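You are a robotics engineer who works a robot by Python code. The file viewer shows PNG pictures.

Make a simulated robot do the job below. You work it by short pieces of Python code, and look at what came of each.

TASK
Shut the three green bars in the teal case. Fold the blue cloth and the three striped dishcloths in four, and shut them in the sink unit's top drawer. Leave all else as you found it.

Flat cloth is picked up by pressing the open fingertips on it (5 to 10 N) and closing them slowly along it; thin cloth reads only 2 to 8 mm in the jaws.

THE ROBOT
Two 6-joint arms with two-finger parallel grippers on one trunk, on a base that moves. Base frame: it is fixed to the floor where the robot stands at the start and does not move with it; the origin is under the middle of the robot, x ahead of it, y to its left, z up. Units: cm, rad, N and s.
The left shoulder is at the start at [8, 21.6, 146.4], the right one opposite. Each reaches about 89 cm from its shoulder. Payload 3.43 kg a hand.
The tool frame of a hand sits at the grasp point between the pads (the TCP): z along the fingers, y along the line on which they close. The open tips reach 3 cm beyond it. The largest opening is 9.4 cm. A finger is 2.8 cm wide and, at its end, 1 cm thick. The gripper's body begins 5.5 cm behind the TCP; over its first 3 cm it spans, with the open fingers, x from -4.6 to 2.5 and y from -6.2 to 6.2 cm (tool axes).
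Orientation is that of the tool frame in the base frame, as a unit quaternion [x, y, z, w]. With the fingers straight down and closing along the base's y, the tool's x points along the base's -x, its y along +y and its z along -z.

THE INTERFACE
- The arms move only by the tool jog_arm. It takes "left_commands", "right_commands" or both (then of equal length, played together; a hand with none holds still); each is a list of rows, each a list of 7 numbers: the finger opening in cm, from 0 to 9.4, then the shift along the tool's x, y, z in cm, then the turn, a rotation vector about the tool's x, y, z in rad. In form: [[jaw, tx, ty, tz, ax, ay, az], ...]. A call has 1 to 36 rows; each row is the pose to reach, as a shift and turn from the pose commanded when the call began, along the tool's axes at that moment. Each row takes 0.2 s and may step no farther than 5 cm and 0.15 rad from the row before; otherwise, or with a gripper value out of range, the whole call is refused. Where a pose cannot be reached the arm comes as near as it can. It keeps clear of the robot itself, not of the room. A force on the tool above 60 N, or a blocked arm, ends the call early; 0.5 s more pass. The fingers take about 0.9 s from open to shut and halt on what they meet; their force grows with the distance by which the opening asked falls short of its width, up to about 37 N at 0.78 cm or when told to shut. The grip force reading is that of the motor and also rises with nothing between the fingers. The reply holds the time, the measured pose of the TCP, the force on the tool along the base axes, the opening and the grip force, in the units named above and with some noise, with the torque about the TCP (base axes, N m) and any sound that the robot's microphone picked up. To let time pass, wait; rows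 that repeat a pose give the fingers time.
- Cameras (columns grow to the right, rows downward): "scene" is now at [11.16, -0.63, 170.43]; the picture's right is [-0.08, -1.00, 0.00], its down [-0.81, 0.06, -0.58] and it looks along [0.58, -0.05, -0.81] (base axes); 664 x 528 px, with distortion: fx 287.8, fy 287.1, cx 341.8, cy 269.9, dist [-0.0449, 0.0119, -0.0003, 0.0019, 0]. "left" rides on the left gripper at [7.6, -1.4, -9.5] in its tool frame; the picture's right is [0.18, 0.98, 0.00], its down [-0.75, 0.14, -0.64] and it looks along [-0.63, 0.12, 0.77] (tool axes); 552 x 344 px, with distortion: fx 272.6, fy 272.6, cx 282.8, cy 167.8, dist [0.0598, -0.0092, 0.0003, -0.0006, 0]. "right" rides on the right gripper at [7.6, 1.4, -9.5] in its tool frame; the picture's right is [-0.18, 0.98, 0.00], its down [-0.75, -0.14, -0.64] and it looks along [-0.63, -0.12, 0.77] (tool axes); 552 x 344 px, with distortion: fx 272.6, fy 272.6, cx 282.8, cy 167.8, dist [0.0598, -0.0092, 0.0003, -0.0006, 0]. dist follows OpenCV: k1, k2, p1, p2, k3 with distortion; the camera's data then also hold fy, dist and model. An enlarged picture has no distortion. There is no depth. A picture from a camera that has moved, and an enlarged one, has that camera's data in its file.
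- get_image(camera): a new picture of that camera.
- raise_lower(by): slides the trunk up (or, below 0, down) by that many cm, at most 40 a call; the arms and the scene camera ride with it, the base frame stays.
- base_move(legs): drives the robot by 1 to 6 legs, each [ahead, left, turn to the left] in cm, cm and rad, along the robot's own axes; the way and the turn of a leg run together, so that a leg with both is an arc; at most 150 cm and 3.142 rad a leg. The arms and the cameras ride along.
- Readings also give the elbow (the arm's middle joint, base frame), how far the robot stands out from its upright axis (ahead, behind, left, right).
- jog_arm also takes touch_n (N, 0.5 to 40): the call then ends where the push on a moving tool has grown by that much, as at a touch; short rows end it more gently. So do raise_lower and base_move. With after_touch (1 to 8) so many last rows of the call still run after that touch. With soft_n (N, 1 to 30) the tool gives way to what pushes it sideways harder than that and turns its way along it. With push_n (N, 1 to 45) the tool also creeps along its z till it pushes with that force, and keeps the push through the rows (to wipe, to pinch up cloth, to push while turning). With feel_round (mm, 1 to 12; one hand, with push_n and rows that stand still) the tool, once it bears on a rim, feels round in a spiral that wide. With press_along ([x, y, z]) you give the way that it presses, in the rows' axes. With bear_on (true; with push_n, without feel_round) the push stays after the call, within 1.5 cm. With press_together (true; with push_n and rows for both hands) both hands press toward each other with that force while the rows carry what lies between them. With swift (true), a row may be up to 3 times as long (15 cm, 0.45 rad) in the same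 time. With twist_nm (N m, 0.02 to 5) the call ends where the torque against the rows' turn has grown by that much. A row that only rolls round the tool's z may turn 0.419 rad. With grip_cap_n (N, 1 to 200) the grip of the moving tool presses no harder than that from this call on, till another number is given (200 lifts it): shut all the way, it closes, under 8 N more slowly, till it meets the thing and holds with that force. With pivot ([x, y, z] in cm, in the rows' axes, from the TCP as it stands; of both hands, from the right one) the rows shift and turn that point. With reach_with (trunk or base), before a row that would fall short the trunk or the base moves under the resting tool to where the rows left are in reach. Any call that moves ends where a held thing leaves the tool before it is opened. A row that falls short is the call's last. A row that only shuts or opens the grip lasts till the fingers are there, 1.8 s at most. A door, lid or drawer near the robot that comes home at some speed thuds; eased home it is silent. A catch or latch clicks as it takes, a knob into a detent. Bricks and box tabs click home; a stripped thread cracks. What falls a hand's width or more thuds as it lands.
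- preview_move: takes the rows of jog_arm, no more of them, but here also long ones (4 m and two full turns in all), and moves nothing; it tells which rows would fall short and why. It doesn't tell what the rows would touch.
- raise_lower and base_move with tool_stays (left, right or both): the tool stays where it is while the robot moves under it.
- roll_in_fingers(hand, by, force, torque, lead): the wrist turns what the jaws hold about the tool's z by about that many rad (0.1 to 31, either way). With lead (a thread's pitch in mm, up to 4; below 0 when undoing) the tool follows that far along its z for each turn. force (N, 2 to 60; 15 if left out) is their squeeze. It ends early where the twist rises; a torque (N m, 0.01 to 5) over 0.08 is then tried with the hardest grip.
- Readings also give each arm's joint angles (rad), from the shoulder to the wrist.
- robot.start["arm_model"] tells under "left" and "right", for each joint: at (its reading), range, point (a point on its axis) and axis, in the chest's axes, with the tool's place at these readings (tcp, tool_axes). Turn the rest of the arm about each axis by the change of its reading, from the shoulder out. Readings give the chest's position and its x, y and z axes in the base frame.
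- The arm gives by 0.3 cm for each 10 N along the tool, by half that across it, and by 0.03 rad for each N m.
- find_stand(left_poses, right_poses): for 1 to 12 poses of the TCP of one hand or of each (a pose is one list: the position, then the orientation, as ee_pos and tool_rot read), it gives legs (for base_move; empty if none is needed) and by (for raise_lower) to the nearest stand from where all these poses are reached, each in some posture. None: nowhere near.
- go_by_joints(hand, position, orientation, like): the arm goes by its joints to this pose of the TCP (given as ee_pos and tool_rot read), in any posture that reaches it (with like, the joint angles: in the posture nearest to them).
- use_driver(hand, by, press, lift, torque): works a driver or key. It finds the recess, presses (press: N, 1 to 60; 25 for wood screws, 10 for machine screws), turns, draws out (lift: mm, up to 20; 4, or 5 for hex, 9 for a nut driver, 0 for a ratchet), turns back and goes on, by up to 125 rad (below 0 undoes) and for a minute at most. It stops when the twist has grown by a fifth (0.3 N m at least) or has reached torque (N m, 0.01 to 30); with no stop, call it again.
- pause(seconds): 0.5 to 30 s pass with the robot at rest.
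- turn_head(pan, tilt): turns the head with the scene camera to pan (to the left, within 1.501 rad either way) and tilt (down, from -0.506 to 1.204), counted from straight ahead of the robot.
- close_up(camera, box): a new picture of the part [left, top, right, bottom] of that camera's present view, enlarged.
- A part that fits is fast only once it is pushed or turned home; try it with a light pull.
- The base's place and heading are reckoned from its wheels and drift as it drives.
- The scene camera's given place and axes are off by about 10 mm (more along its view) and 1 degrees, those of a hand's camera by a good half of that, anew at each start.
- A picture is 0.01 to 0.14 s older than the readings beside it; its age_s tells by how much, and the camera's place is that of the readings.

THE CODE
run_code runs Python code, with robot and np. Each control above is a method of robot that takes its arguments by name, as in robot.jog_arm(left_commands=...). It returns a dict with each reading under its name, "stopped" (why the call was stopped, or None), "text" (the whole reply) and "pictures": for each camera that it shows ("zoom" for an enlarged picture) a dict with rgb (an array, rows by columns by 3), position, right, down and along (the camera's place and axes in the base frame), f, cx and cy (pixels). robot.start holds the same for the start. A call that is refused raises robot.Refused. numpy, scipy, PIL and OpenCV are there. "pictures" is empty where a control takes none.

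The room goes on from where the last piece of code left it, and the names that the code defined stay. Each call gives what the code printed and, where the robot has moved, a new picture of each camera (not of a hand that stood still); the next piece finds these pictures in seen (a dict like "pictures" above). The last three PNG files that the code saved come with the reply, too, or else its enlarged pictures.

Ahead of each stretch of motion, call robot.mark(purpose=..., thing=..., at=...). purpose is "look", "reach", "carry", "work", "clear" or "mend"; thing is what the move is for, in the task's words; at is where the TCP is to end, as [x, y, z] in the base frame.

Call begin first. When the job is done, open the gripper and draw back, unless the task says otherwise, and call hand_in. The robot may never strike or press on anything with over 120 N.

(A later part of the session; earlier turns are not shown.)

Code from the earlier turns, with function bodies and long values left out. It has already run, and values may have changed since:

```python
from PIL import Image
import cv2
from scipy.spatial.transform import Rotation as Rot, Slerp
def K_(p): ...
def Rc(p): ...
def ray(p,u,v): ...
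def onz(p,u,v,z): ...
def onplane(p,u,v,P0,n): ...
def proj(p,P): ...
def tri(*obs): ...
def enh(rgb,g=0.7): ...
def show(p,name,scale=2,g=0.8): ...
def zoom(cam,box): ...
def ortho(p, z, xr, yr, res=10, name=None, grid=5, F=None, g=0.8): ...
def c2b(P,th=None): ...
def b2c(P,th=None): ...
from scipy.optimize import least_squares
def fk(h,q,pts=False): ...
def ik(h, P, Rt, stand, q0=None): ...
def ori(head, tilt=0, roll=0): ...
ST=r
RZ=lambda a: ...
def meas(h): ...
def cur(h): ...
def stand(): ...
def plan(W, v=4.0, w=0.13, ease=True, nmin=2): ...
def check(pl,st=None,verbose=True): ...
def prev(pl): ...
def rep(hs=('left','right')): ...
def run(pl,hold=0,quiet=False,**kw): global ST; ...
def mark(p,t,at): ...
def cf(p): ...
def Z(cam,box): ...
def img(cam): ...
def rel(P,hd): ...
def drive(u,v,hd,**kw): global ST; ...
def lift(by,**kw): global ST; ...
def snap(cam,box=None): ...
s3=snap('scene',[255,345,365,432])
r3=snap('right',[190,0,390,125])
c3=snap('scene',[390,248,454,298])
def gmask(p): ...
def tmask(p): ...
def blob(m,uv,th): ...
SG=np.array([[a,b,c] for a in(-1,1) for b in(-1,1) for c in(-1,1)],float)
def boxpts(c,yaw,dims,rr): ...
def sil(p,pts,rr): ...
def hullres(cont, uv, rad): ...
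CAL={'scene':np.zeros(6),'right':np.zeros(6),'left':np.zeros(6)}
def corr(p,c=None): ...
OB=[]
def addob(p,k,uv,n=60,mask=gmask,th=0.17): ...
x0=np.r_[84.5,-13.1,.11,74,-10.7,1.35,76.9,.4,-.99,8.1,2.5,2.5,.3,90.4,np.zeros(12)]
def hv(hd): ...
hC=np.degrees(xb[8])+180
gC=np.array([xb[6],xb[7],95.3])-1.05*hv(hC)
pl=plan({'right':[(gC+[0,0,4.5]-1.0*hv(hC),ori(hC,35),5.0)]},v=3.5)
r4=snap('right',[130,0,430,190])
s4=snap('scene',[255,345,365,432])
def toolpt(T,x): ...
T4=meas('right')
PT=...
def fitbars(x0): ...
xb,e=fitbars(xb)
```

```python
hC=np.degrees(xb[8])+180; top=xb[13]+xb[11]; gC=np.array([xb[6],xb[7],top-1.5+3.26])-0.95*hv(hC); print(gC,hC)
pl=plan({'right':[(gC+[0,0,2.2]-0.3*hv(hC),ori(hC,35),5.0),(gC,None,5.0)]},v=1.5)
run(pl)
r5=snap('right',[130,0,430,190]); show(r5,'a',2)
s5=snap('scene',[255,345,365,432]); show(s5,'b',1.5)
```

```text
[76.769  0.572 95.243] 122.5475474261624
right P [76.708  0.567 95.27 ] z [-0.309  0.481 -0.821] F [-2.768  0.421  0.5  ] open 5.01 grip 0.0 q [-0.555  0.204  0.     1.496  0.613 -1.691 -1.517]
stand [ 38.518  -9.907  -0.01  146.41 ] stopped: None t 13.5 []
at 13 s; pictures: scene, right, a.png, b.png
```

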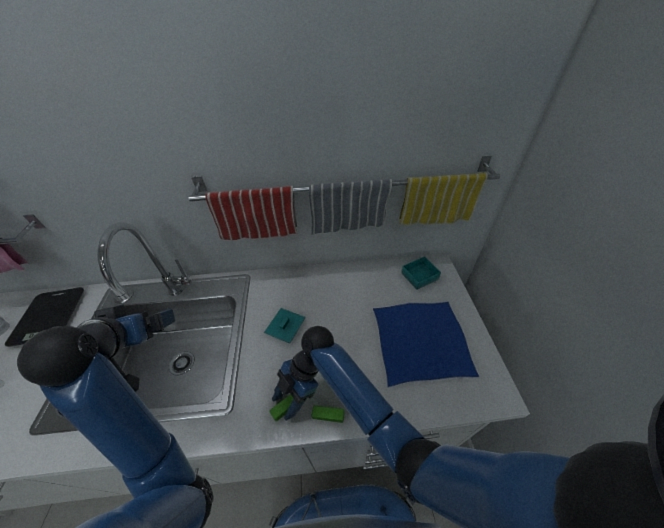

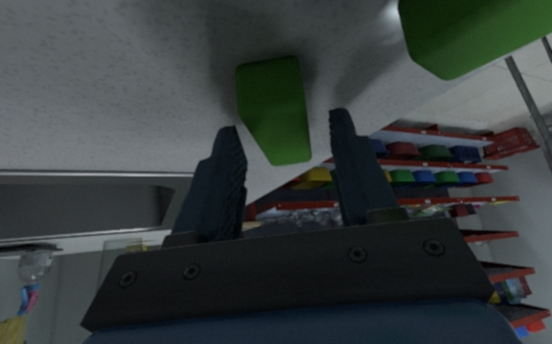

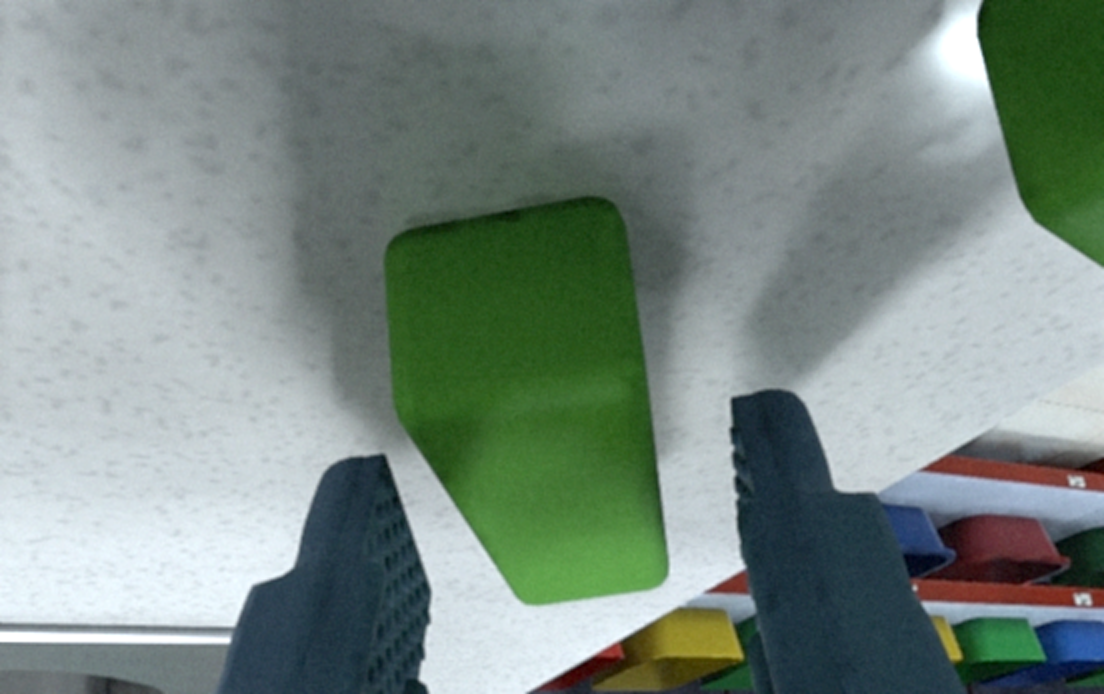

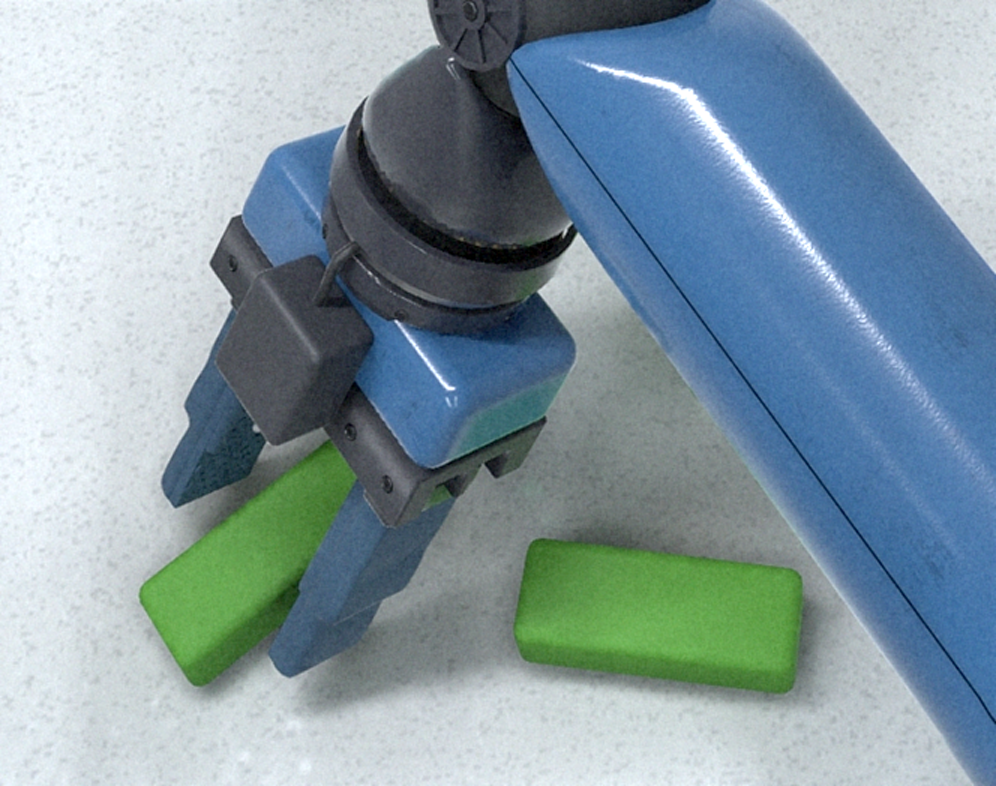

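```python
T5=meas('right')
PT+=[(s5,toolpt(T5,[-1.4,-2.5,3]),(176/1.5,507/1.5),2),(s5,toolpt(T5,[1.4,-2.5,3]),(251/1.5,473/1.5),2),(s5,toolpt(T5,[-1.4,2.5,3]),(270/1.5,656/1.5),2)]
addob(r5,'C',(260,200))
xb,e=fitbars(xb); print(xb[:9].reshape(3,3),xb[9:14],xb[14:20],xb[20:],e)
CAL['scene']=xb[14:20];CAL['right']=xb[20:26]
def grip(hs,j,n=1,**kw):
    hs=[hs] if isinstance(hs,str) else hs
    pl={h:dict(rows=np.array([[j,0,0,0,0,0,0]]*n,float),P=[cur(h)[0]],R=[cur(h)[1]]) for h in hs}
    return run(pl,**kw)
grip('right',0,grip_cap_n=25)
r6=snap('right',[130,0,430,190]); show(r6,'a',2)
# thickness step of the finger, in tool axes
q=corr(r5)
for uv in ((833,491),(877,493),(795,394),(731,398)):
    X=onplane(q,uv[0]/2,uv[1]/2,toolpt(T5,[1.4,0,0]),T5[1][:,0]); print(T5[1].T@(X-T5[0]))
```

```text
[[ 83.585 -12.113   0.115]
 [ 72.955  -9.586   1.331]
 [ 76.25    1.393  -1.004]] [ 8.167  2.9    2.64   0.401 90.816] [-0.313  0.44  -0.379 -0.003 -0.007  0.   ] [-0.313 -0.366 -1.188  0.006  0.011 -0.003] 0.7188400432695159
right P [76.704  0.609 95.27 ] z [-0.309  0.481 -0.821] F [-2.714  0.11   1.9  ] open 2.83 grip 21.7 q [-0.555  0.206  0.     1.494  0.613 -1.691 -1.517]
stand [ 38.485  -9.922  -0.01  146.41 ] stopped: None t 15.0 []
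[1.4   3.478 0.264]
[1.4   3.966 0.085]
[1.4   3.478 2.791]
[1.4   2.595 2.97 ]
at 15 s; pictures: scene, right, a.png
```

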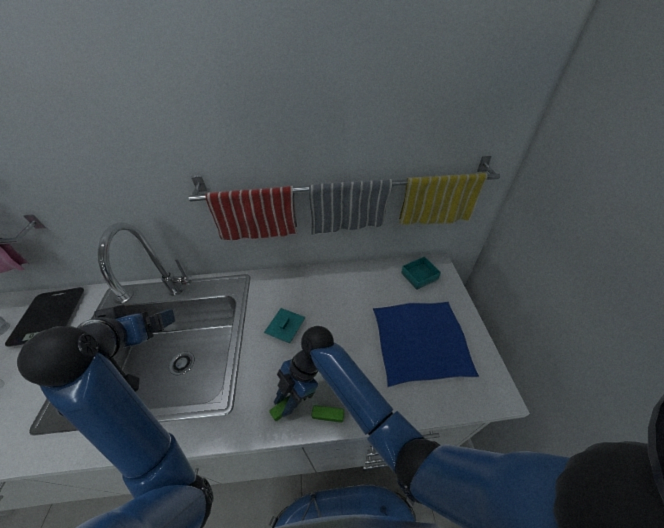

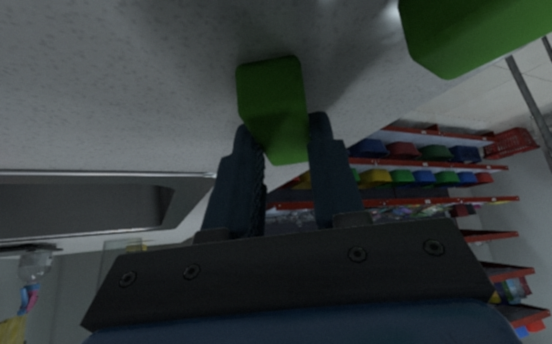

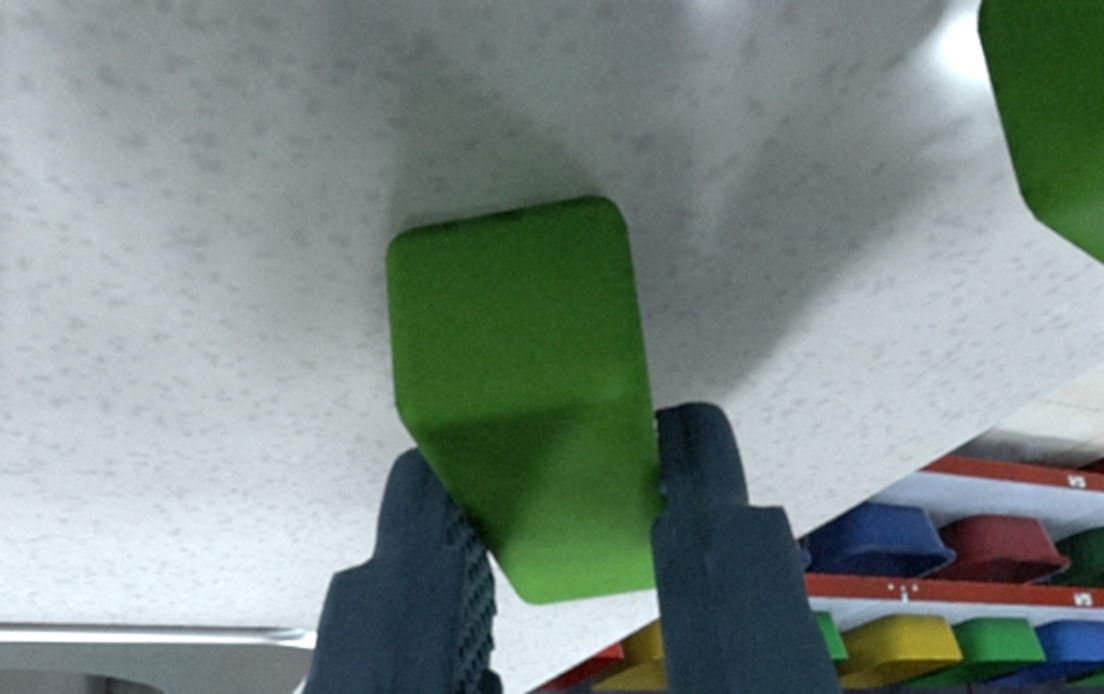

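```python
ZC=xb[13]; BD=xb[9:12].copy()
def inhand(i):
    T=meas('right'); c=np.array([xb[3*i],xb[3*i+1],ZC+BD[2]/2]); return T[1].T@(c-T[0])
bt=inhand(2); print('bar in tool',bt)
CO=[(c3,blob(tmask(c3),(320,270),0.2))]
def fitcase(x0,CO,z0=None):
    def f(x):
        res=[]
        for p,c in CO:
            c=c[np.linspace(0,len(c)-1,100).astype(int)]
            uv,rad=sil(corr(p),boxpts([x[0],x[1],(ZC if z0 is None else z0)+x[5]/2],x[2],x[3:6],0.12),0.12); res.append(hullres(c,uv,rad)+0.5)
        return np.concatenate(res)
    s=least_squares(f,x0,loss='soft_l1');return s.x,np.sqrt(np.mean(s.fun**2))
xc,e=fitcase([119,-49,.38,9.3,10.4,4],CO);print(xc,np.degrees(xc[2]),e)
I=np.array([onz(corr(c3),u/1.5,v/1.5,ZC+xc[5]) for u,v in((207,284),(444,534),(781,380))]);print(I,np.linalg.norm(I[0]-I[1]),np.linalg.norm(I[2]-I[1]),(I[0]+I[2])/2)
for cz in(128,130,132):
  for z in(95.6,101):
    q,e,pp=ik('right',np.r_[xc[:2]-0.95*hv(np.degrees(xc[2]))[:2],z],ori(np.degrees(xc[2]),35),stand()[:3]+(cz,));print(cz,z,q,round(e,2),pp[3],pp[5])
# rail and hanging cloth from head and left camera
rl=snap('scene',[180,150,510,260]); show(rl,'a',2)
```

```text
bar in tool [ 1.048 -0.044  3.089]
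[117.355 -48.257   0.371   9.37   10.339   4.035] 21.247750017627247 0.9679699626762734
[[119.534 -41.991  94.852]
 [111.239 -45.188  94.852]
 [114.779 -54.406  94.852]] 8.889771454460409 9.873985697458222 [117.156 -48.198  94.852]
128 95.6 [ 0.335  0.925  0.     0.862  0.399 -1.322 -0.723] 0.0 [ 75.583 -42.114 109.184] [105.517 -52.864 112.396]
128 101 [ 0.335  0.964  0.     0.956  0.389 -1.444 -0.671] 0.0 [ 76.246 -42.352 110.403] [105.517 -52.864 117.796]
130 95.6 [ 0.335  0.919  0.     0.813  0.405 -1.27  -0.745] 0.0 [ 75.46  -42.071 110.971] [105.517 -52.864 112.396]
130 101 [ 0.335  0.947  0.     0.927  0.392 -1.401 -0.689] 0.0 [ 75.954 -42.248 111.854] [105.517 -52.864 117.796]
132 95.6 [ 0.335  0.917  0.     0.753  0.413 -1.214 -0.771] 0.0 [ 75.435 -42.062 112.926] [105.517 -52.864 112.396]
132 101 [ 0.335  0.933  0.     0.891  0.396 -1.355 -0.708] 0.0 [ 75.714 -42.162 113.417] [105.517 -52.864 117.796]
at 15 s; pictures: a.png
```

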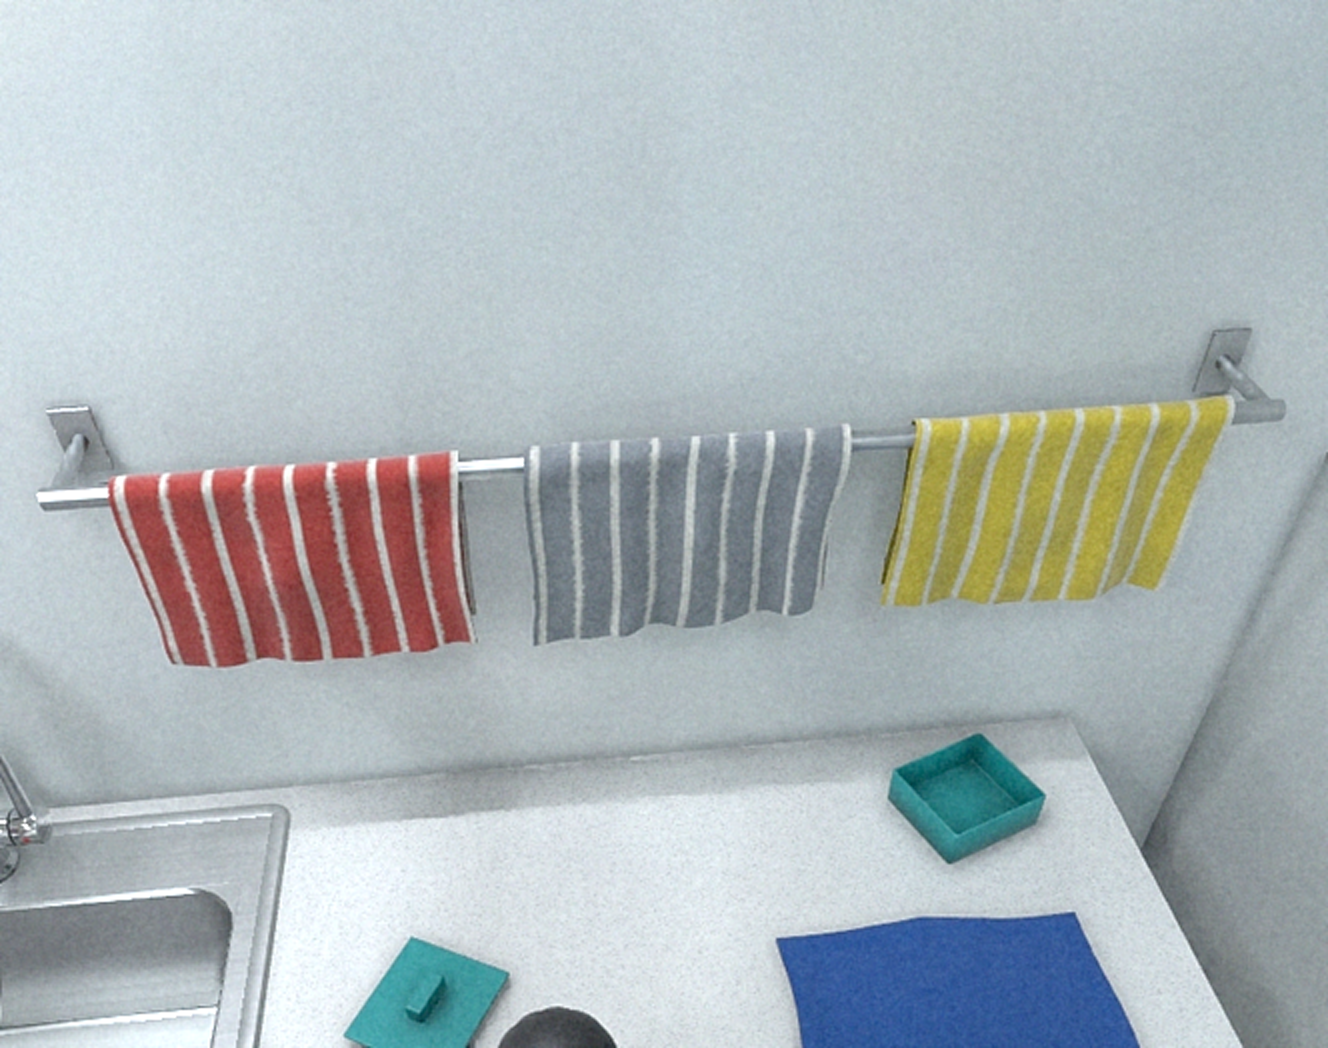

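```python
hK=np.degrees(xc[2]); eA=hv(hK); eL=hv(hK+90); RK=ori(hK,35)
def barpose(lat,zbot,lon=0): # TCP for the held bar: lat to the left of the case's middle
    c=np.array([xc[0],xc[1],zbot+BD[2]/2])+lat*eL+lon*eA; return c-RK@bt
tgt=barpose(2.0,ZC+4.05+1.5)
mark('carry','green bar',barpose(2.0,ZC+0.5))
P0=cur('right')[0]
pl=plan({'right':[(P0+[1,-1,5],None,None),([100,-36,116],ori(45,35),None)]},v=4)
check(pl); run(pl)
lift(-12)
pl=plan({'right':[(tgt+[-3,-1.5,1.5],ori(hK+3,35),None),(tgt,RK,None)]},v=3)
check(pl); run(pl)
r7=snap('right',[100,0,460,225]); show(r7,'a',2)
s7=snap('scene',[395,262,475,326]); show(s7,'b',1.5)
```

```text
right rows 20 ik err 1.38 max dq 0.06 q end [ 0.263  0.48   0.     1.76   0.549 -1.863 -0.795] elbow [ 65.509 -36.975 115.989] arm low over counter 112.2 cam low 99.4
right P [ 82.076  -6.167 107.48 ] z [-0.239  0.519 -0.82 ] F [-1.969 -0.307 -0.2  ] open 2.83 grip 21.5 q [-0.358  0.279  0.     1.784  0.682 -2.014 -1.335]
stand [ 38.532  -9.949  -0.01  146.41 ] stopped: None t 17.0 []
left P [ 84.842  25.639 112.02 ] z [ 0.698  0.115 -0.707] F [ 0.989 -0.15   1.2  ] open 9.41 grip 0.0 q [ 0.468  0.169  0.     2.536  0.22  -1.934 -0.133]
right P [82.054 -6.113 95.51 ] z [-0.241  0.518 -0.821] F [-1.459 -0.284 -1.3  ] open 2.83 grip 21.6 q [-0.36   0.279  0.     1.784  0.682 -2.016 -1.335]
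stand [ 38.528  -9.908  -0.01  134.39 ] stopped: None t 19.0 []
right rows 23 ik err 2.12 max dq 0.12 q end [ 0.31   0.863  0.     0.948  0.385 -1.334 -0.69 ] elbow [ 74.698 -40.973 113.652] arm low over counter 102.3 cam low 99.2
right P [82.344 -7.33  95.57 ] z [-0.214  0.533 -0.819] F [-0.959  0.348 -1.4  ] open 2.83 grip 21.1 q [-0.328  0.262  0.     1.81   0.686 -2.011 -1.333]
stand [ 38.512  -9.946  -0.01  134.39 ] stopped: None t 19.7 []
at 20 s; pictures: scene, right, left, a.png, b.png
```

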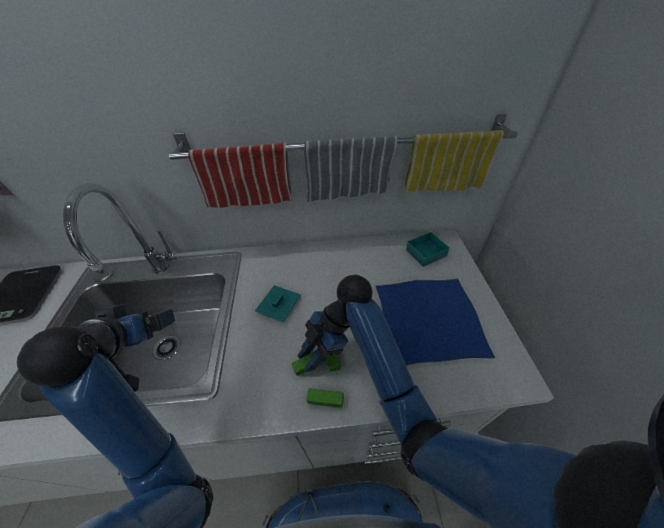

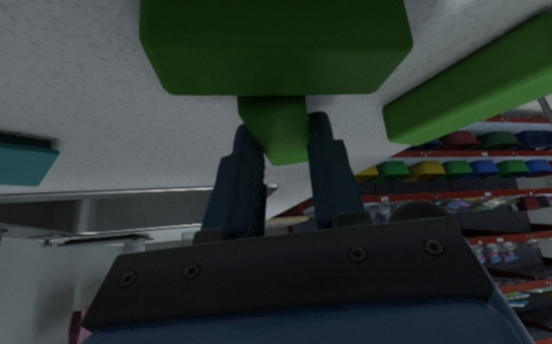

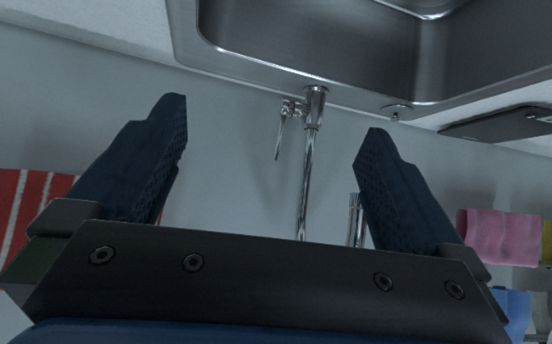

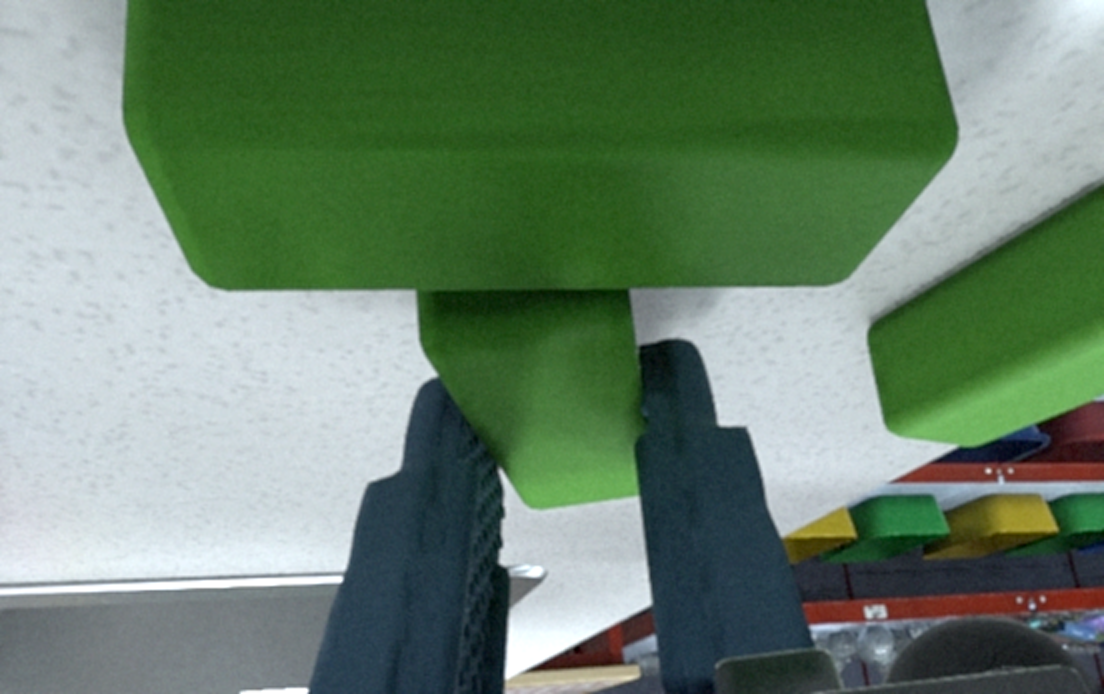

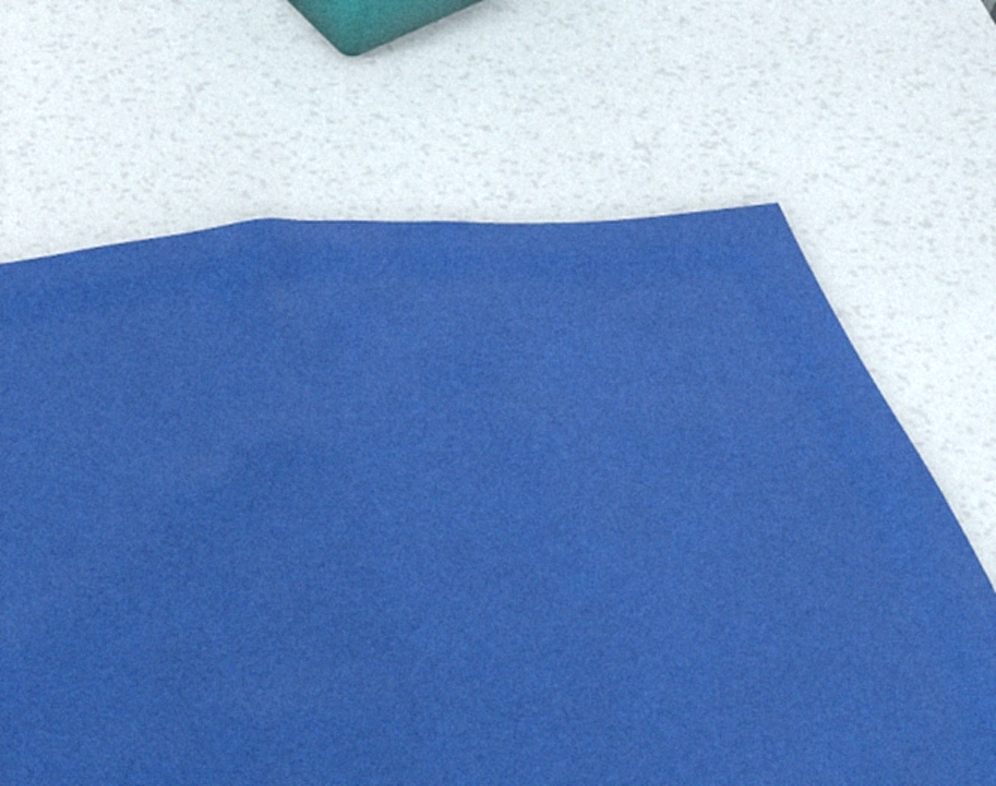

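```python
print(ST['text'][-400:])
def go(W,v=4.0,w=0.13,ease=True,nmin=2,tol=0.25,dry=False,**kw):
    pl=plan(W,v,w,ease,nmin); st=stand()
    for h,d in pl.items():
        q=np.array(ST[h+'_joint angles']);E=[];Q=[]
        for P,R_ in zip(d['P'],d['R']):
            q,e,pp=ik(h,P,R_,st,q);E.append(e);Q.append(q)
        Q=np.array(Q)
        if dry: print(h,'n',len(E),'err %.2f'%max(E),'row',int(np.argmax(E)),'wrist min %.2f max %.2f'%(Q[:,5].min(),Q[:,5].max()),'elbow %.2f..%.2f'%(Q[:,3].min(),Q[:,3].max()),'q end',Q[-1])
        elif max(E)>tol: raise RuntimeError('%s out of reach: %.2f at row %d of %d, q %s'%(h,max(E),np.argmax(E),len(E),Q[int(np.argmax(E))]))
    t=robot.preview_move(**{h+'_commands':d['rows'].tolist() for h,d in pl.items()})['text']
    if dry: check(pl); print(t); return pl
    if 'every row is in reach' not in t: raise RuntimeError(t)
    run(pl,**kw)
    if not any(k in kw for k in('touch_n','push_n','soft_n')):
        for h,d in pl.items():
            if np.linalg.norm(meas(h)[0]-d['P'][-1])>0.8 or ST['stopped']: raise RuntimeError('not there: '+ST['text'])
    return ST
def lean(R_,deg,hd=0): return Rot.from_rotvec(-np.radians(deg)*hv(hd+90)).as_matrix()@R_
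P0,R0=cur('right')
W={'right':[(P0+[1.0,1.0,4.8],lean(ori(108,35),14),None),([97,-22,104],lean(ori(60,35),5),None),(tgt+[-4,-2,1.5],ori(hK+3,35),None),(tgt,RK,None)]}
_=go(W,v=3.5,dry=True)
```

```text
is at the shoulder); short by 4.0 cm and 0.087 rad)
right joints allow a turn about the tool's z of: [4.189, -1.571]
trunk travel left (down, up): [-67.6, 16.4]
robot x, y, heading: [39.34, -4.18, 0.144]
stands out: [54.0, 41.0, 42.0, 33.0]
chest position: [39.57, -4.04, 134.39]
chest axes: [[0.9901, 0.1403, -0.0002], [-0.1403, 0.9901, 0.0002], [0.0002, -0.0001, 1.0]]
head pan, tilt: [-0.12, 0.82]
right n 23 err 0.00 row 4 wrist min -2.00 max -1.33 elbow 0.95..2.06 q end [ 0.309  0.863  0.     0.948  0.385 -1.334 -0.69 ]
right rows 23 ik err 0.00 max dq 0.11 q end [ 0.309  0.863  0.     0.948  0.385 -1.334 -0.69 ] elbow [ 74.69  -40.993 113.656] arm low over counter 101.9 cam low 99.8
every row is in reach
at 20 s; pictures: scene
```

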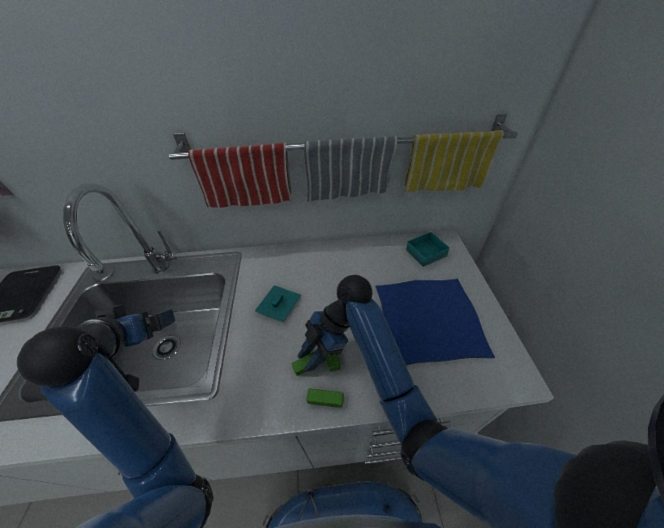

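```python
mark('carry','green bar',barpose(2.0,ZC+0.5))
go(W,v=3.5)
r7=snap('right',[100,0,460,225]); show(r7,'a',2)
u,v=proj(img('scene'),[xc[0],xc[1],95])[0]; BOXK=[u-40,v-36,u+40,v+28]
s7=snap('scene',BOXK); show(s7,'b',1.5)
```

```text
right P [115.777 -46.667 100.54 ] z [ 0.532  0.211 -0.82 ] F [-2.568  3.729  1.3  ] open 2.83 grip 21.7 q [ 0.311  0.864  0.     0.939  0.389 -1.33  -0.696]
stand [ 38.512  -9.946  -0.01  134.39 ] stopped: None t 24.8 []
at 25 s; pictures: scene, right, a.png, b.png
```

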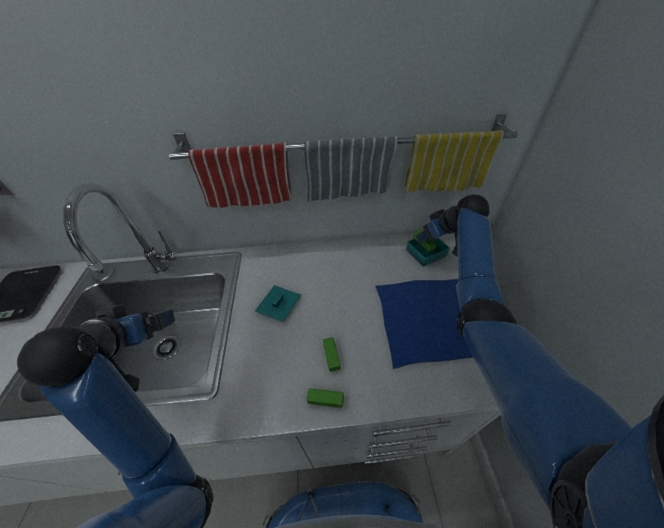

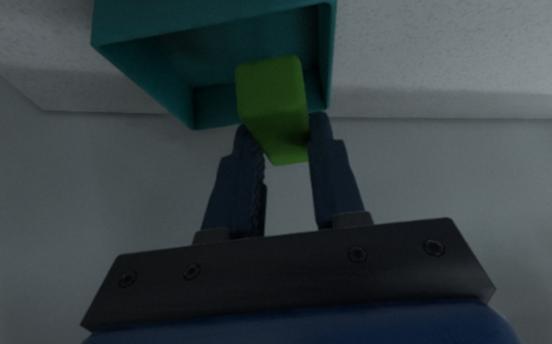

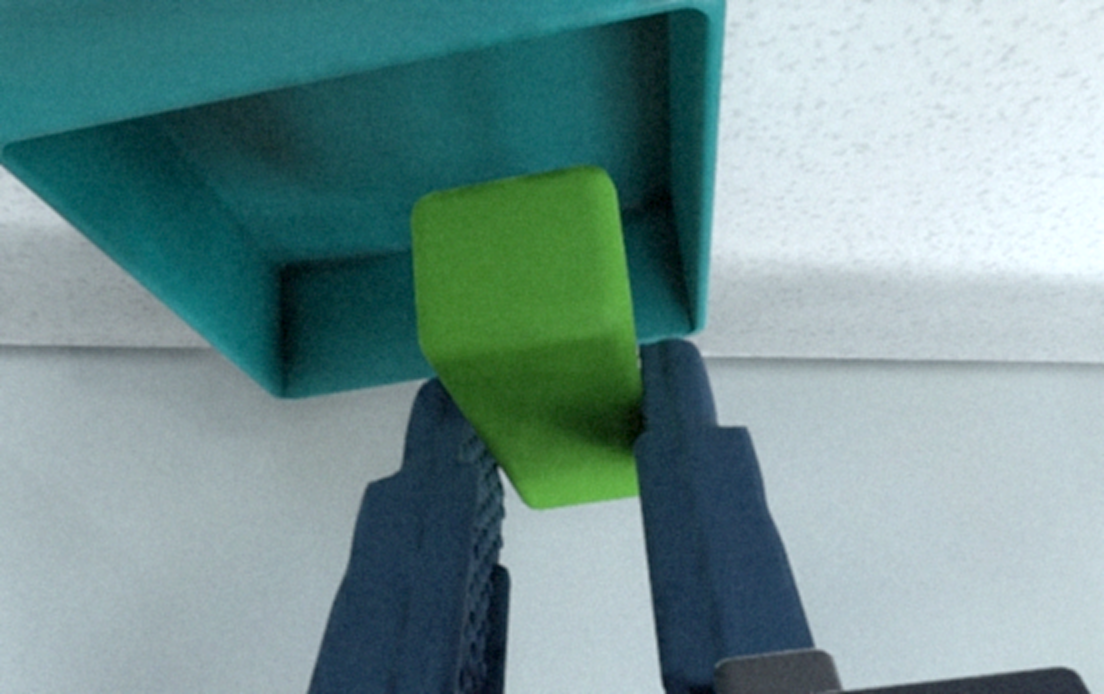

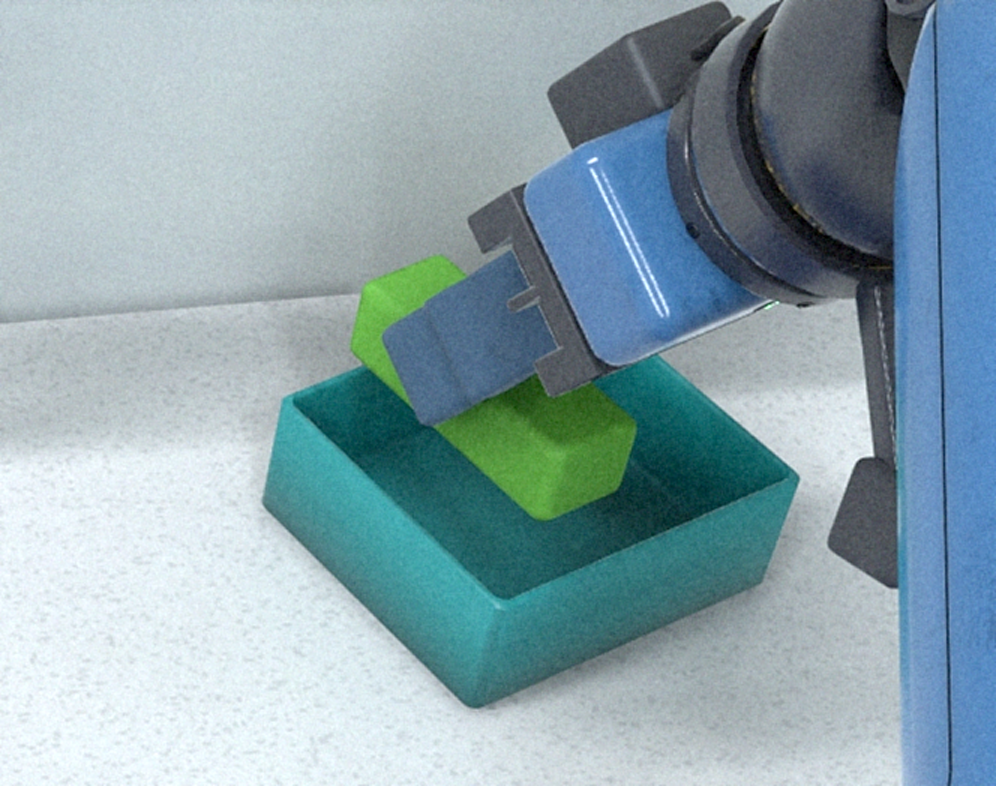

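```python
T7=meas('right')
def rimpts(x,a=None,b=None):
    a=x[4] if a is None else a; b=x[5] if b is None else b
    return np.array([[-a/2,-b/2,0],[-a/2,b/2,0],[a/2,b/2,0],[a/2,-b/2,0]])@RZ(x[2]).T+[x[0],x[1],x[3]]  # nearR, nearL, farL, farR
h_uv=np.array([(5,148),(703,10),(695,330),(285,393)])/2
s_uv=np.array([(788,477),(498,599),(293,400)])/1.5
# the held bar in the head picture gives the local offset of that camera
bc=T7[0]+T7[1]@bt; Rb=T7[1]@ori(0,35).T
cont=blob(gmask(s7),(390,300),0.17); cont2=blob(gmask(s7),(262,200),0.17)
bp=(SG*(BD/2-0.4))@Rb.T+bc
im=cv2.resize(enh(s7['rgb']),None,fx=1.5,fy=1.5)
uv,rad=sil(corr(s7),bp,0.4)
for (u,v),a in zip(uv,rad): cv2.circle(im,(int(u*1.5),int(v*1.5)),int(a*1.5),(255,0,0),1)
for u,v in proj(corr(s7),[toolpt(T7,[sx*1.4,2.42,3]) for sx in(-1,1)]): cv2.circle(im,(int(u*1.5),int(v*1.5)),3,(255,255,0),-1)
Image.fromarray(im).save('a.png')
f=lambda x: np.r_[(proj(corr(r7),rimpts(x))-h_uv).ravel(),(x[4]-8.88)/0.03,(x[5]-9.86)/0.03]
s=least_squares(f,[117.3,-48.2,.37,94.85,8.88,9.86]);print('hand',s.x,s.fun)
f=lambda x: np.r_[(proj(corr(s7),rimpts(x)[:3])-s_uv).ravel(),(x[3]-94.85)/0.03]
s2=least_squares(f,[117.3,-48.2,.37,94.85,8.88,9.86]);print('scene',s2.x,s2.fun)
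print('bar',bc)
```

```text
hand [117.146 -48.341   0.372  94.882   8.883   9.857] [ 0.276  0.389  0.351 -0.408 -0.755 -0.766 -0.329  0.9    0.098 -0.088]
scene [117.166 -48.129   0.359  94.85    8.87    9.912] [ 0.057  0.136  0.06  -0.251 -0.122  0.126 -0.   ]
bar [116.634 -46.368  97.407]
at 25 s; pictures: a.png
```

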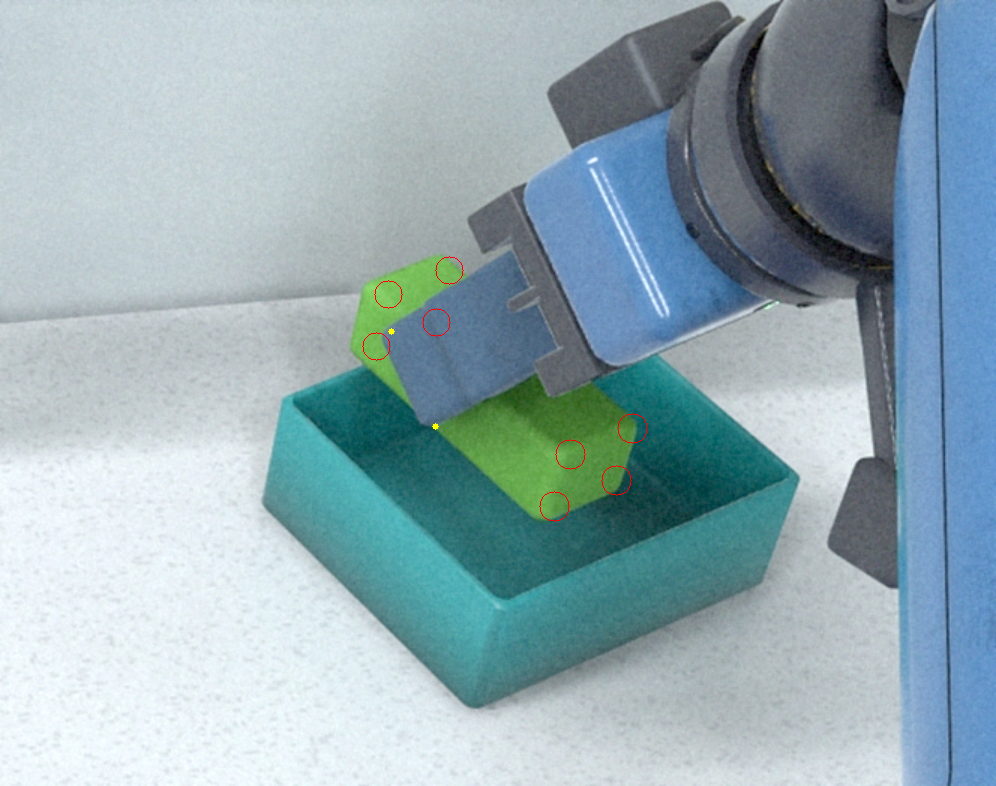

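```python
xc[0],xc[1]=117.1,-48.35
go({'right':[(barpose(1.7,ZC+4.7),RK,None),(barpose(1.7,ZC+0.35),RK,None)]},v=1.2,touch_n=8)
r8=snap('right',[100,0,460,225]); show(r8,'a',2)
s8=snap('scene',BOXK); show(s8,'b',1.5)
print(barpose(1.7,ZC+0.35))
```

```text
right P [115.612 -46.955  95.68 ] z [ 0.531  0.212 -0.82 ] F [-3.89  3.02  4.8 ] open 2.83 grip 21.6 q [ 0.316  0.855  0.     0.801  0.41  -1.197 -0.763]
stand [ 38.422  -9.872  -0.01  134.4  ] stopped: None t 27.3 []
[115.617 -47.056  95.618]
at 27 s; pictures: scene, right, a.png, b.png
```

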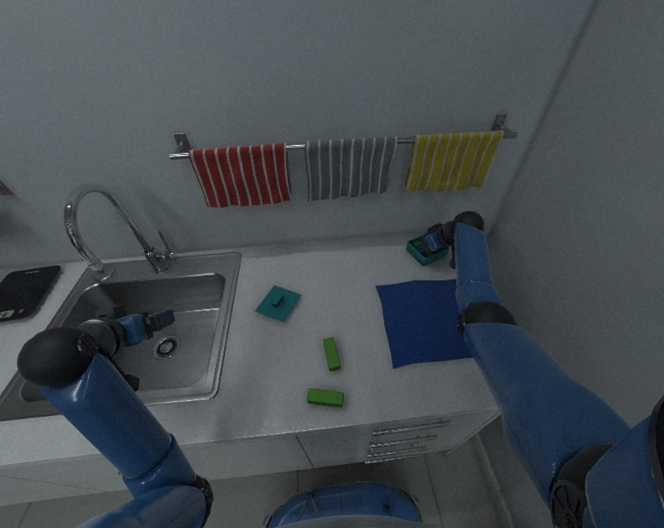

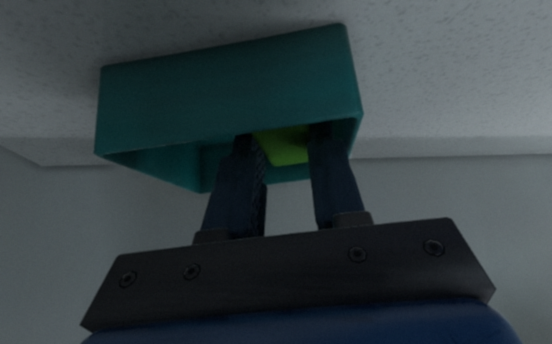

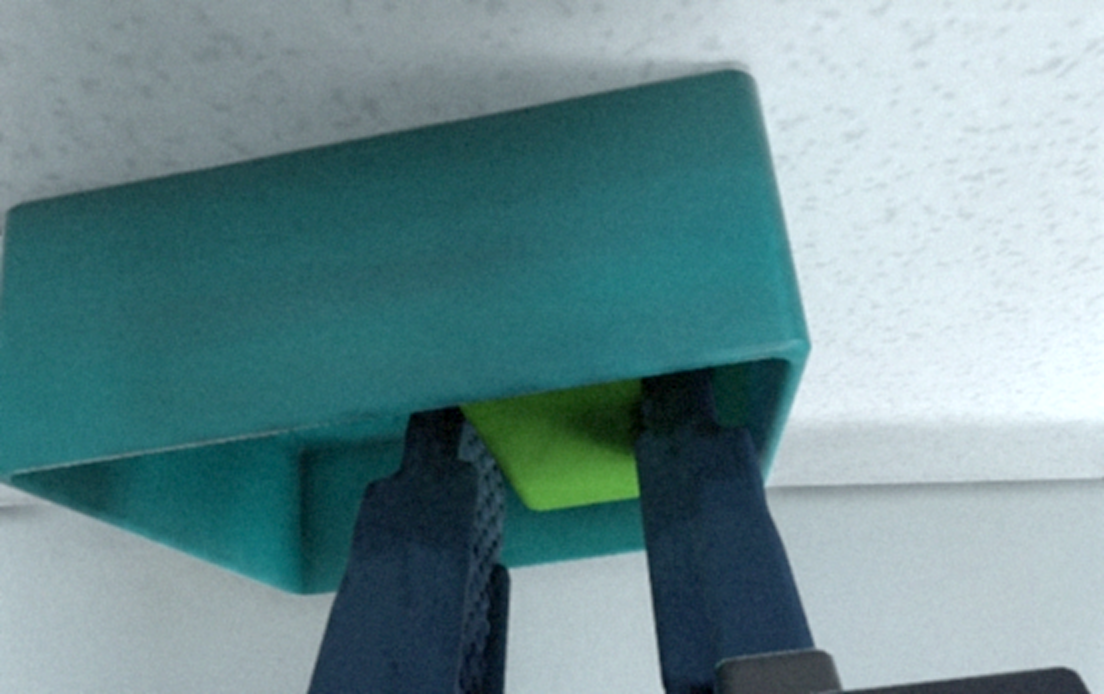

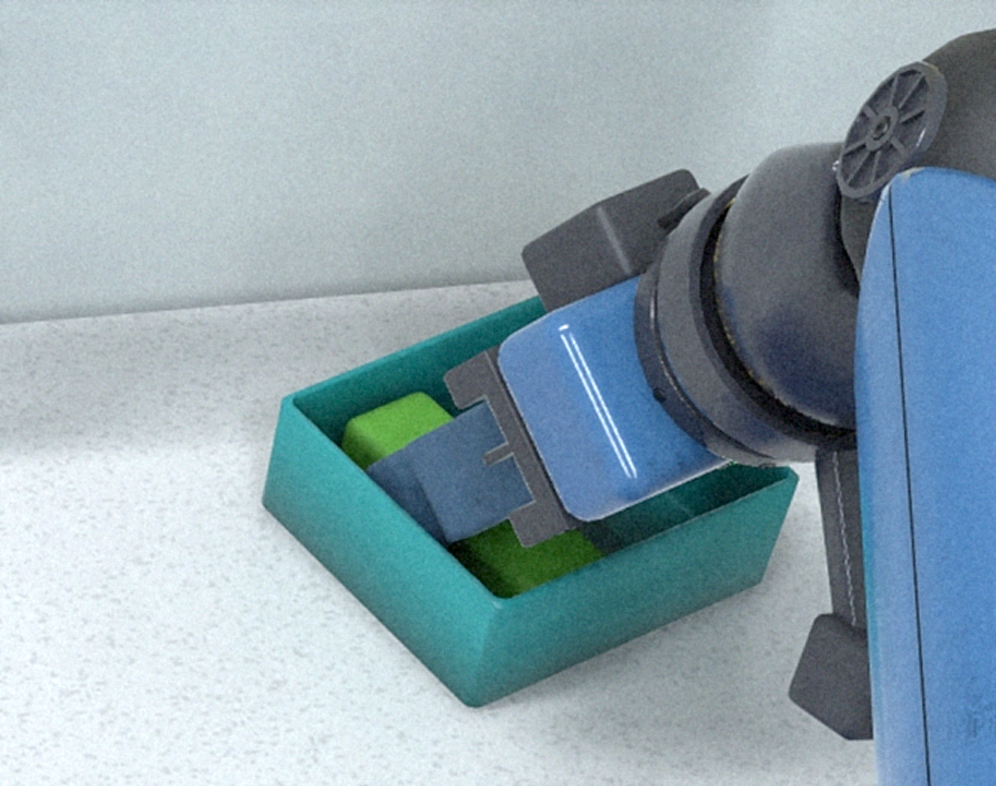

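```python
mark('clear','green bar',cur('right')[0]+[0,0,5])
grip('right',3.25,quiet=True)
def bargrasp(i,hd,depth=1.4): return np.array([xb[3*i],xb[3*i+1],ZC+BD[2]-depth+3.26])-0.95*hv(hd)
hA=np.degrees(xb[2]); gA=bargrasp(0,hA)
P0=cur('right')[0]
mark('reach','green bar',gA)
go({'right':[(P0+[-0.5,-0.2,4.2],None,3.25),([104,-37,103],ori(17,35),4.5),(gA+[1.5,-2.5,5.5],ori(hA+1,35),5),(gA+[0,0,2.6],ori(hA,35),5)]},v=4)
r9=snap('right',[130,0,430,190]); show(r9,'a',2)
s9=snap('scene',BOXK); show(s9,'b',1.5)
def refit(p,i,uv=None):
    q=corr(p); c0=np.array([xb[3*i],xb[3*i+1],ZC+BD[2]/2]); uv=proj(q,c0)[0] if uv is None else uv
    c=blob(gmask(p),uv,0.17); H,W=p['rgb'].shape[:2]; c=c[(c[:,0]>2)&(c[:,1]>2)&(c[:,0]<W-3)&(c[:,1]<H-3)]; c=c[np.linspace(0,len(c)-1,80).astype(int)]
    f=lambda x: hullres(c,*sil(q,boxpts([x[0],x[1],ZC+BD[2]/2],x[2],BD,0.4),0.4))+0.5
    s=least_squares(f,xb[3*i:3*i+3],loss='soft_l1'); print('was',xb[3*i:3*i+3],'now',s.x,'rms',np.sqrt(np.mean(s.fun**2))); return s.x
xa=refit(r9,0)
```

```text
right P [ 82.589 -12.172  97.87 ] z [ 0.568  0.062 -0.821] F [-1.702  4.103  2.2  ] open 5.01 grip 0.1 q [-0.644 -0.012  0.     2.244 -0.291 -1.684  0.403]
stand [ 38.517  -9.917  -0.01  134.39 ] stopped: None t 32.2 []
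was [ 83.585 -12.113   0.115] now [ 83.715 -12.262   0.112] rms 0.5367624309193548
at 32 s; pictures: scene, right, a.png, b.png
```

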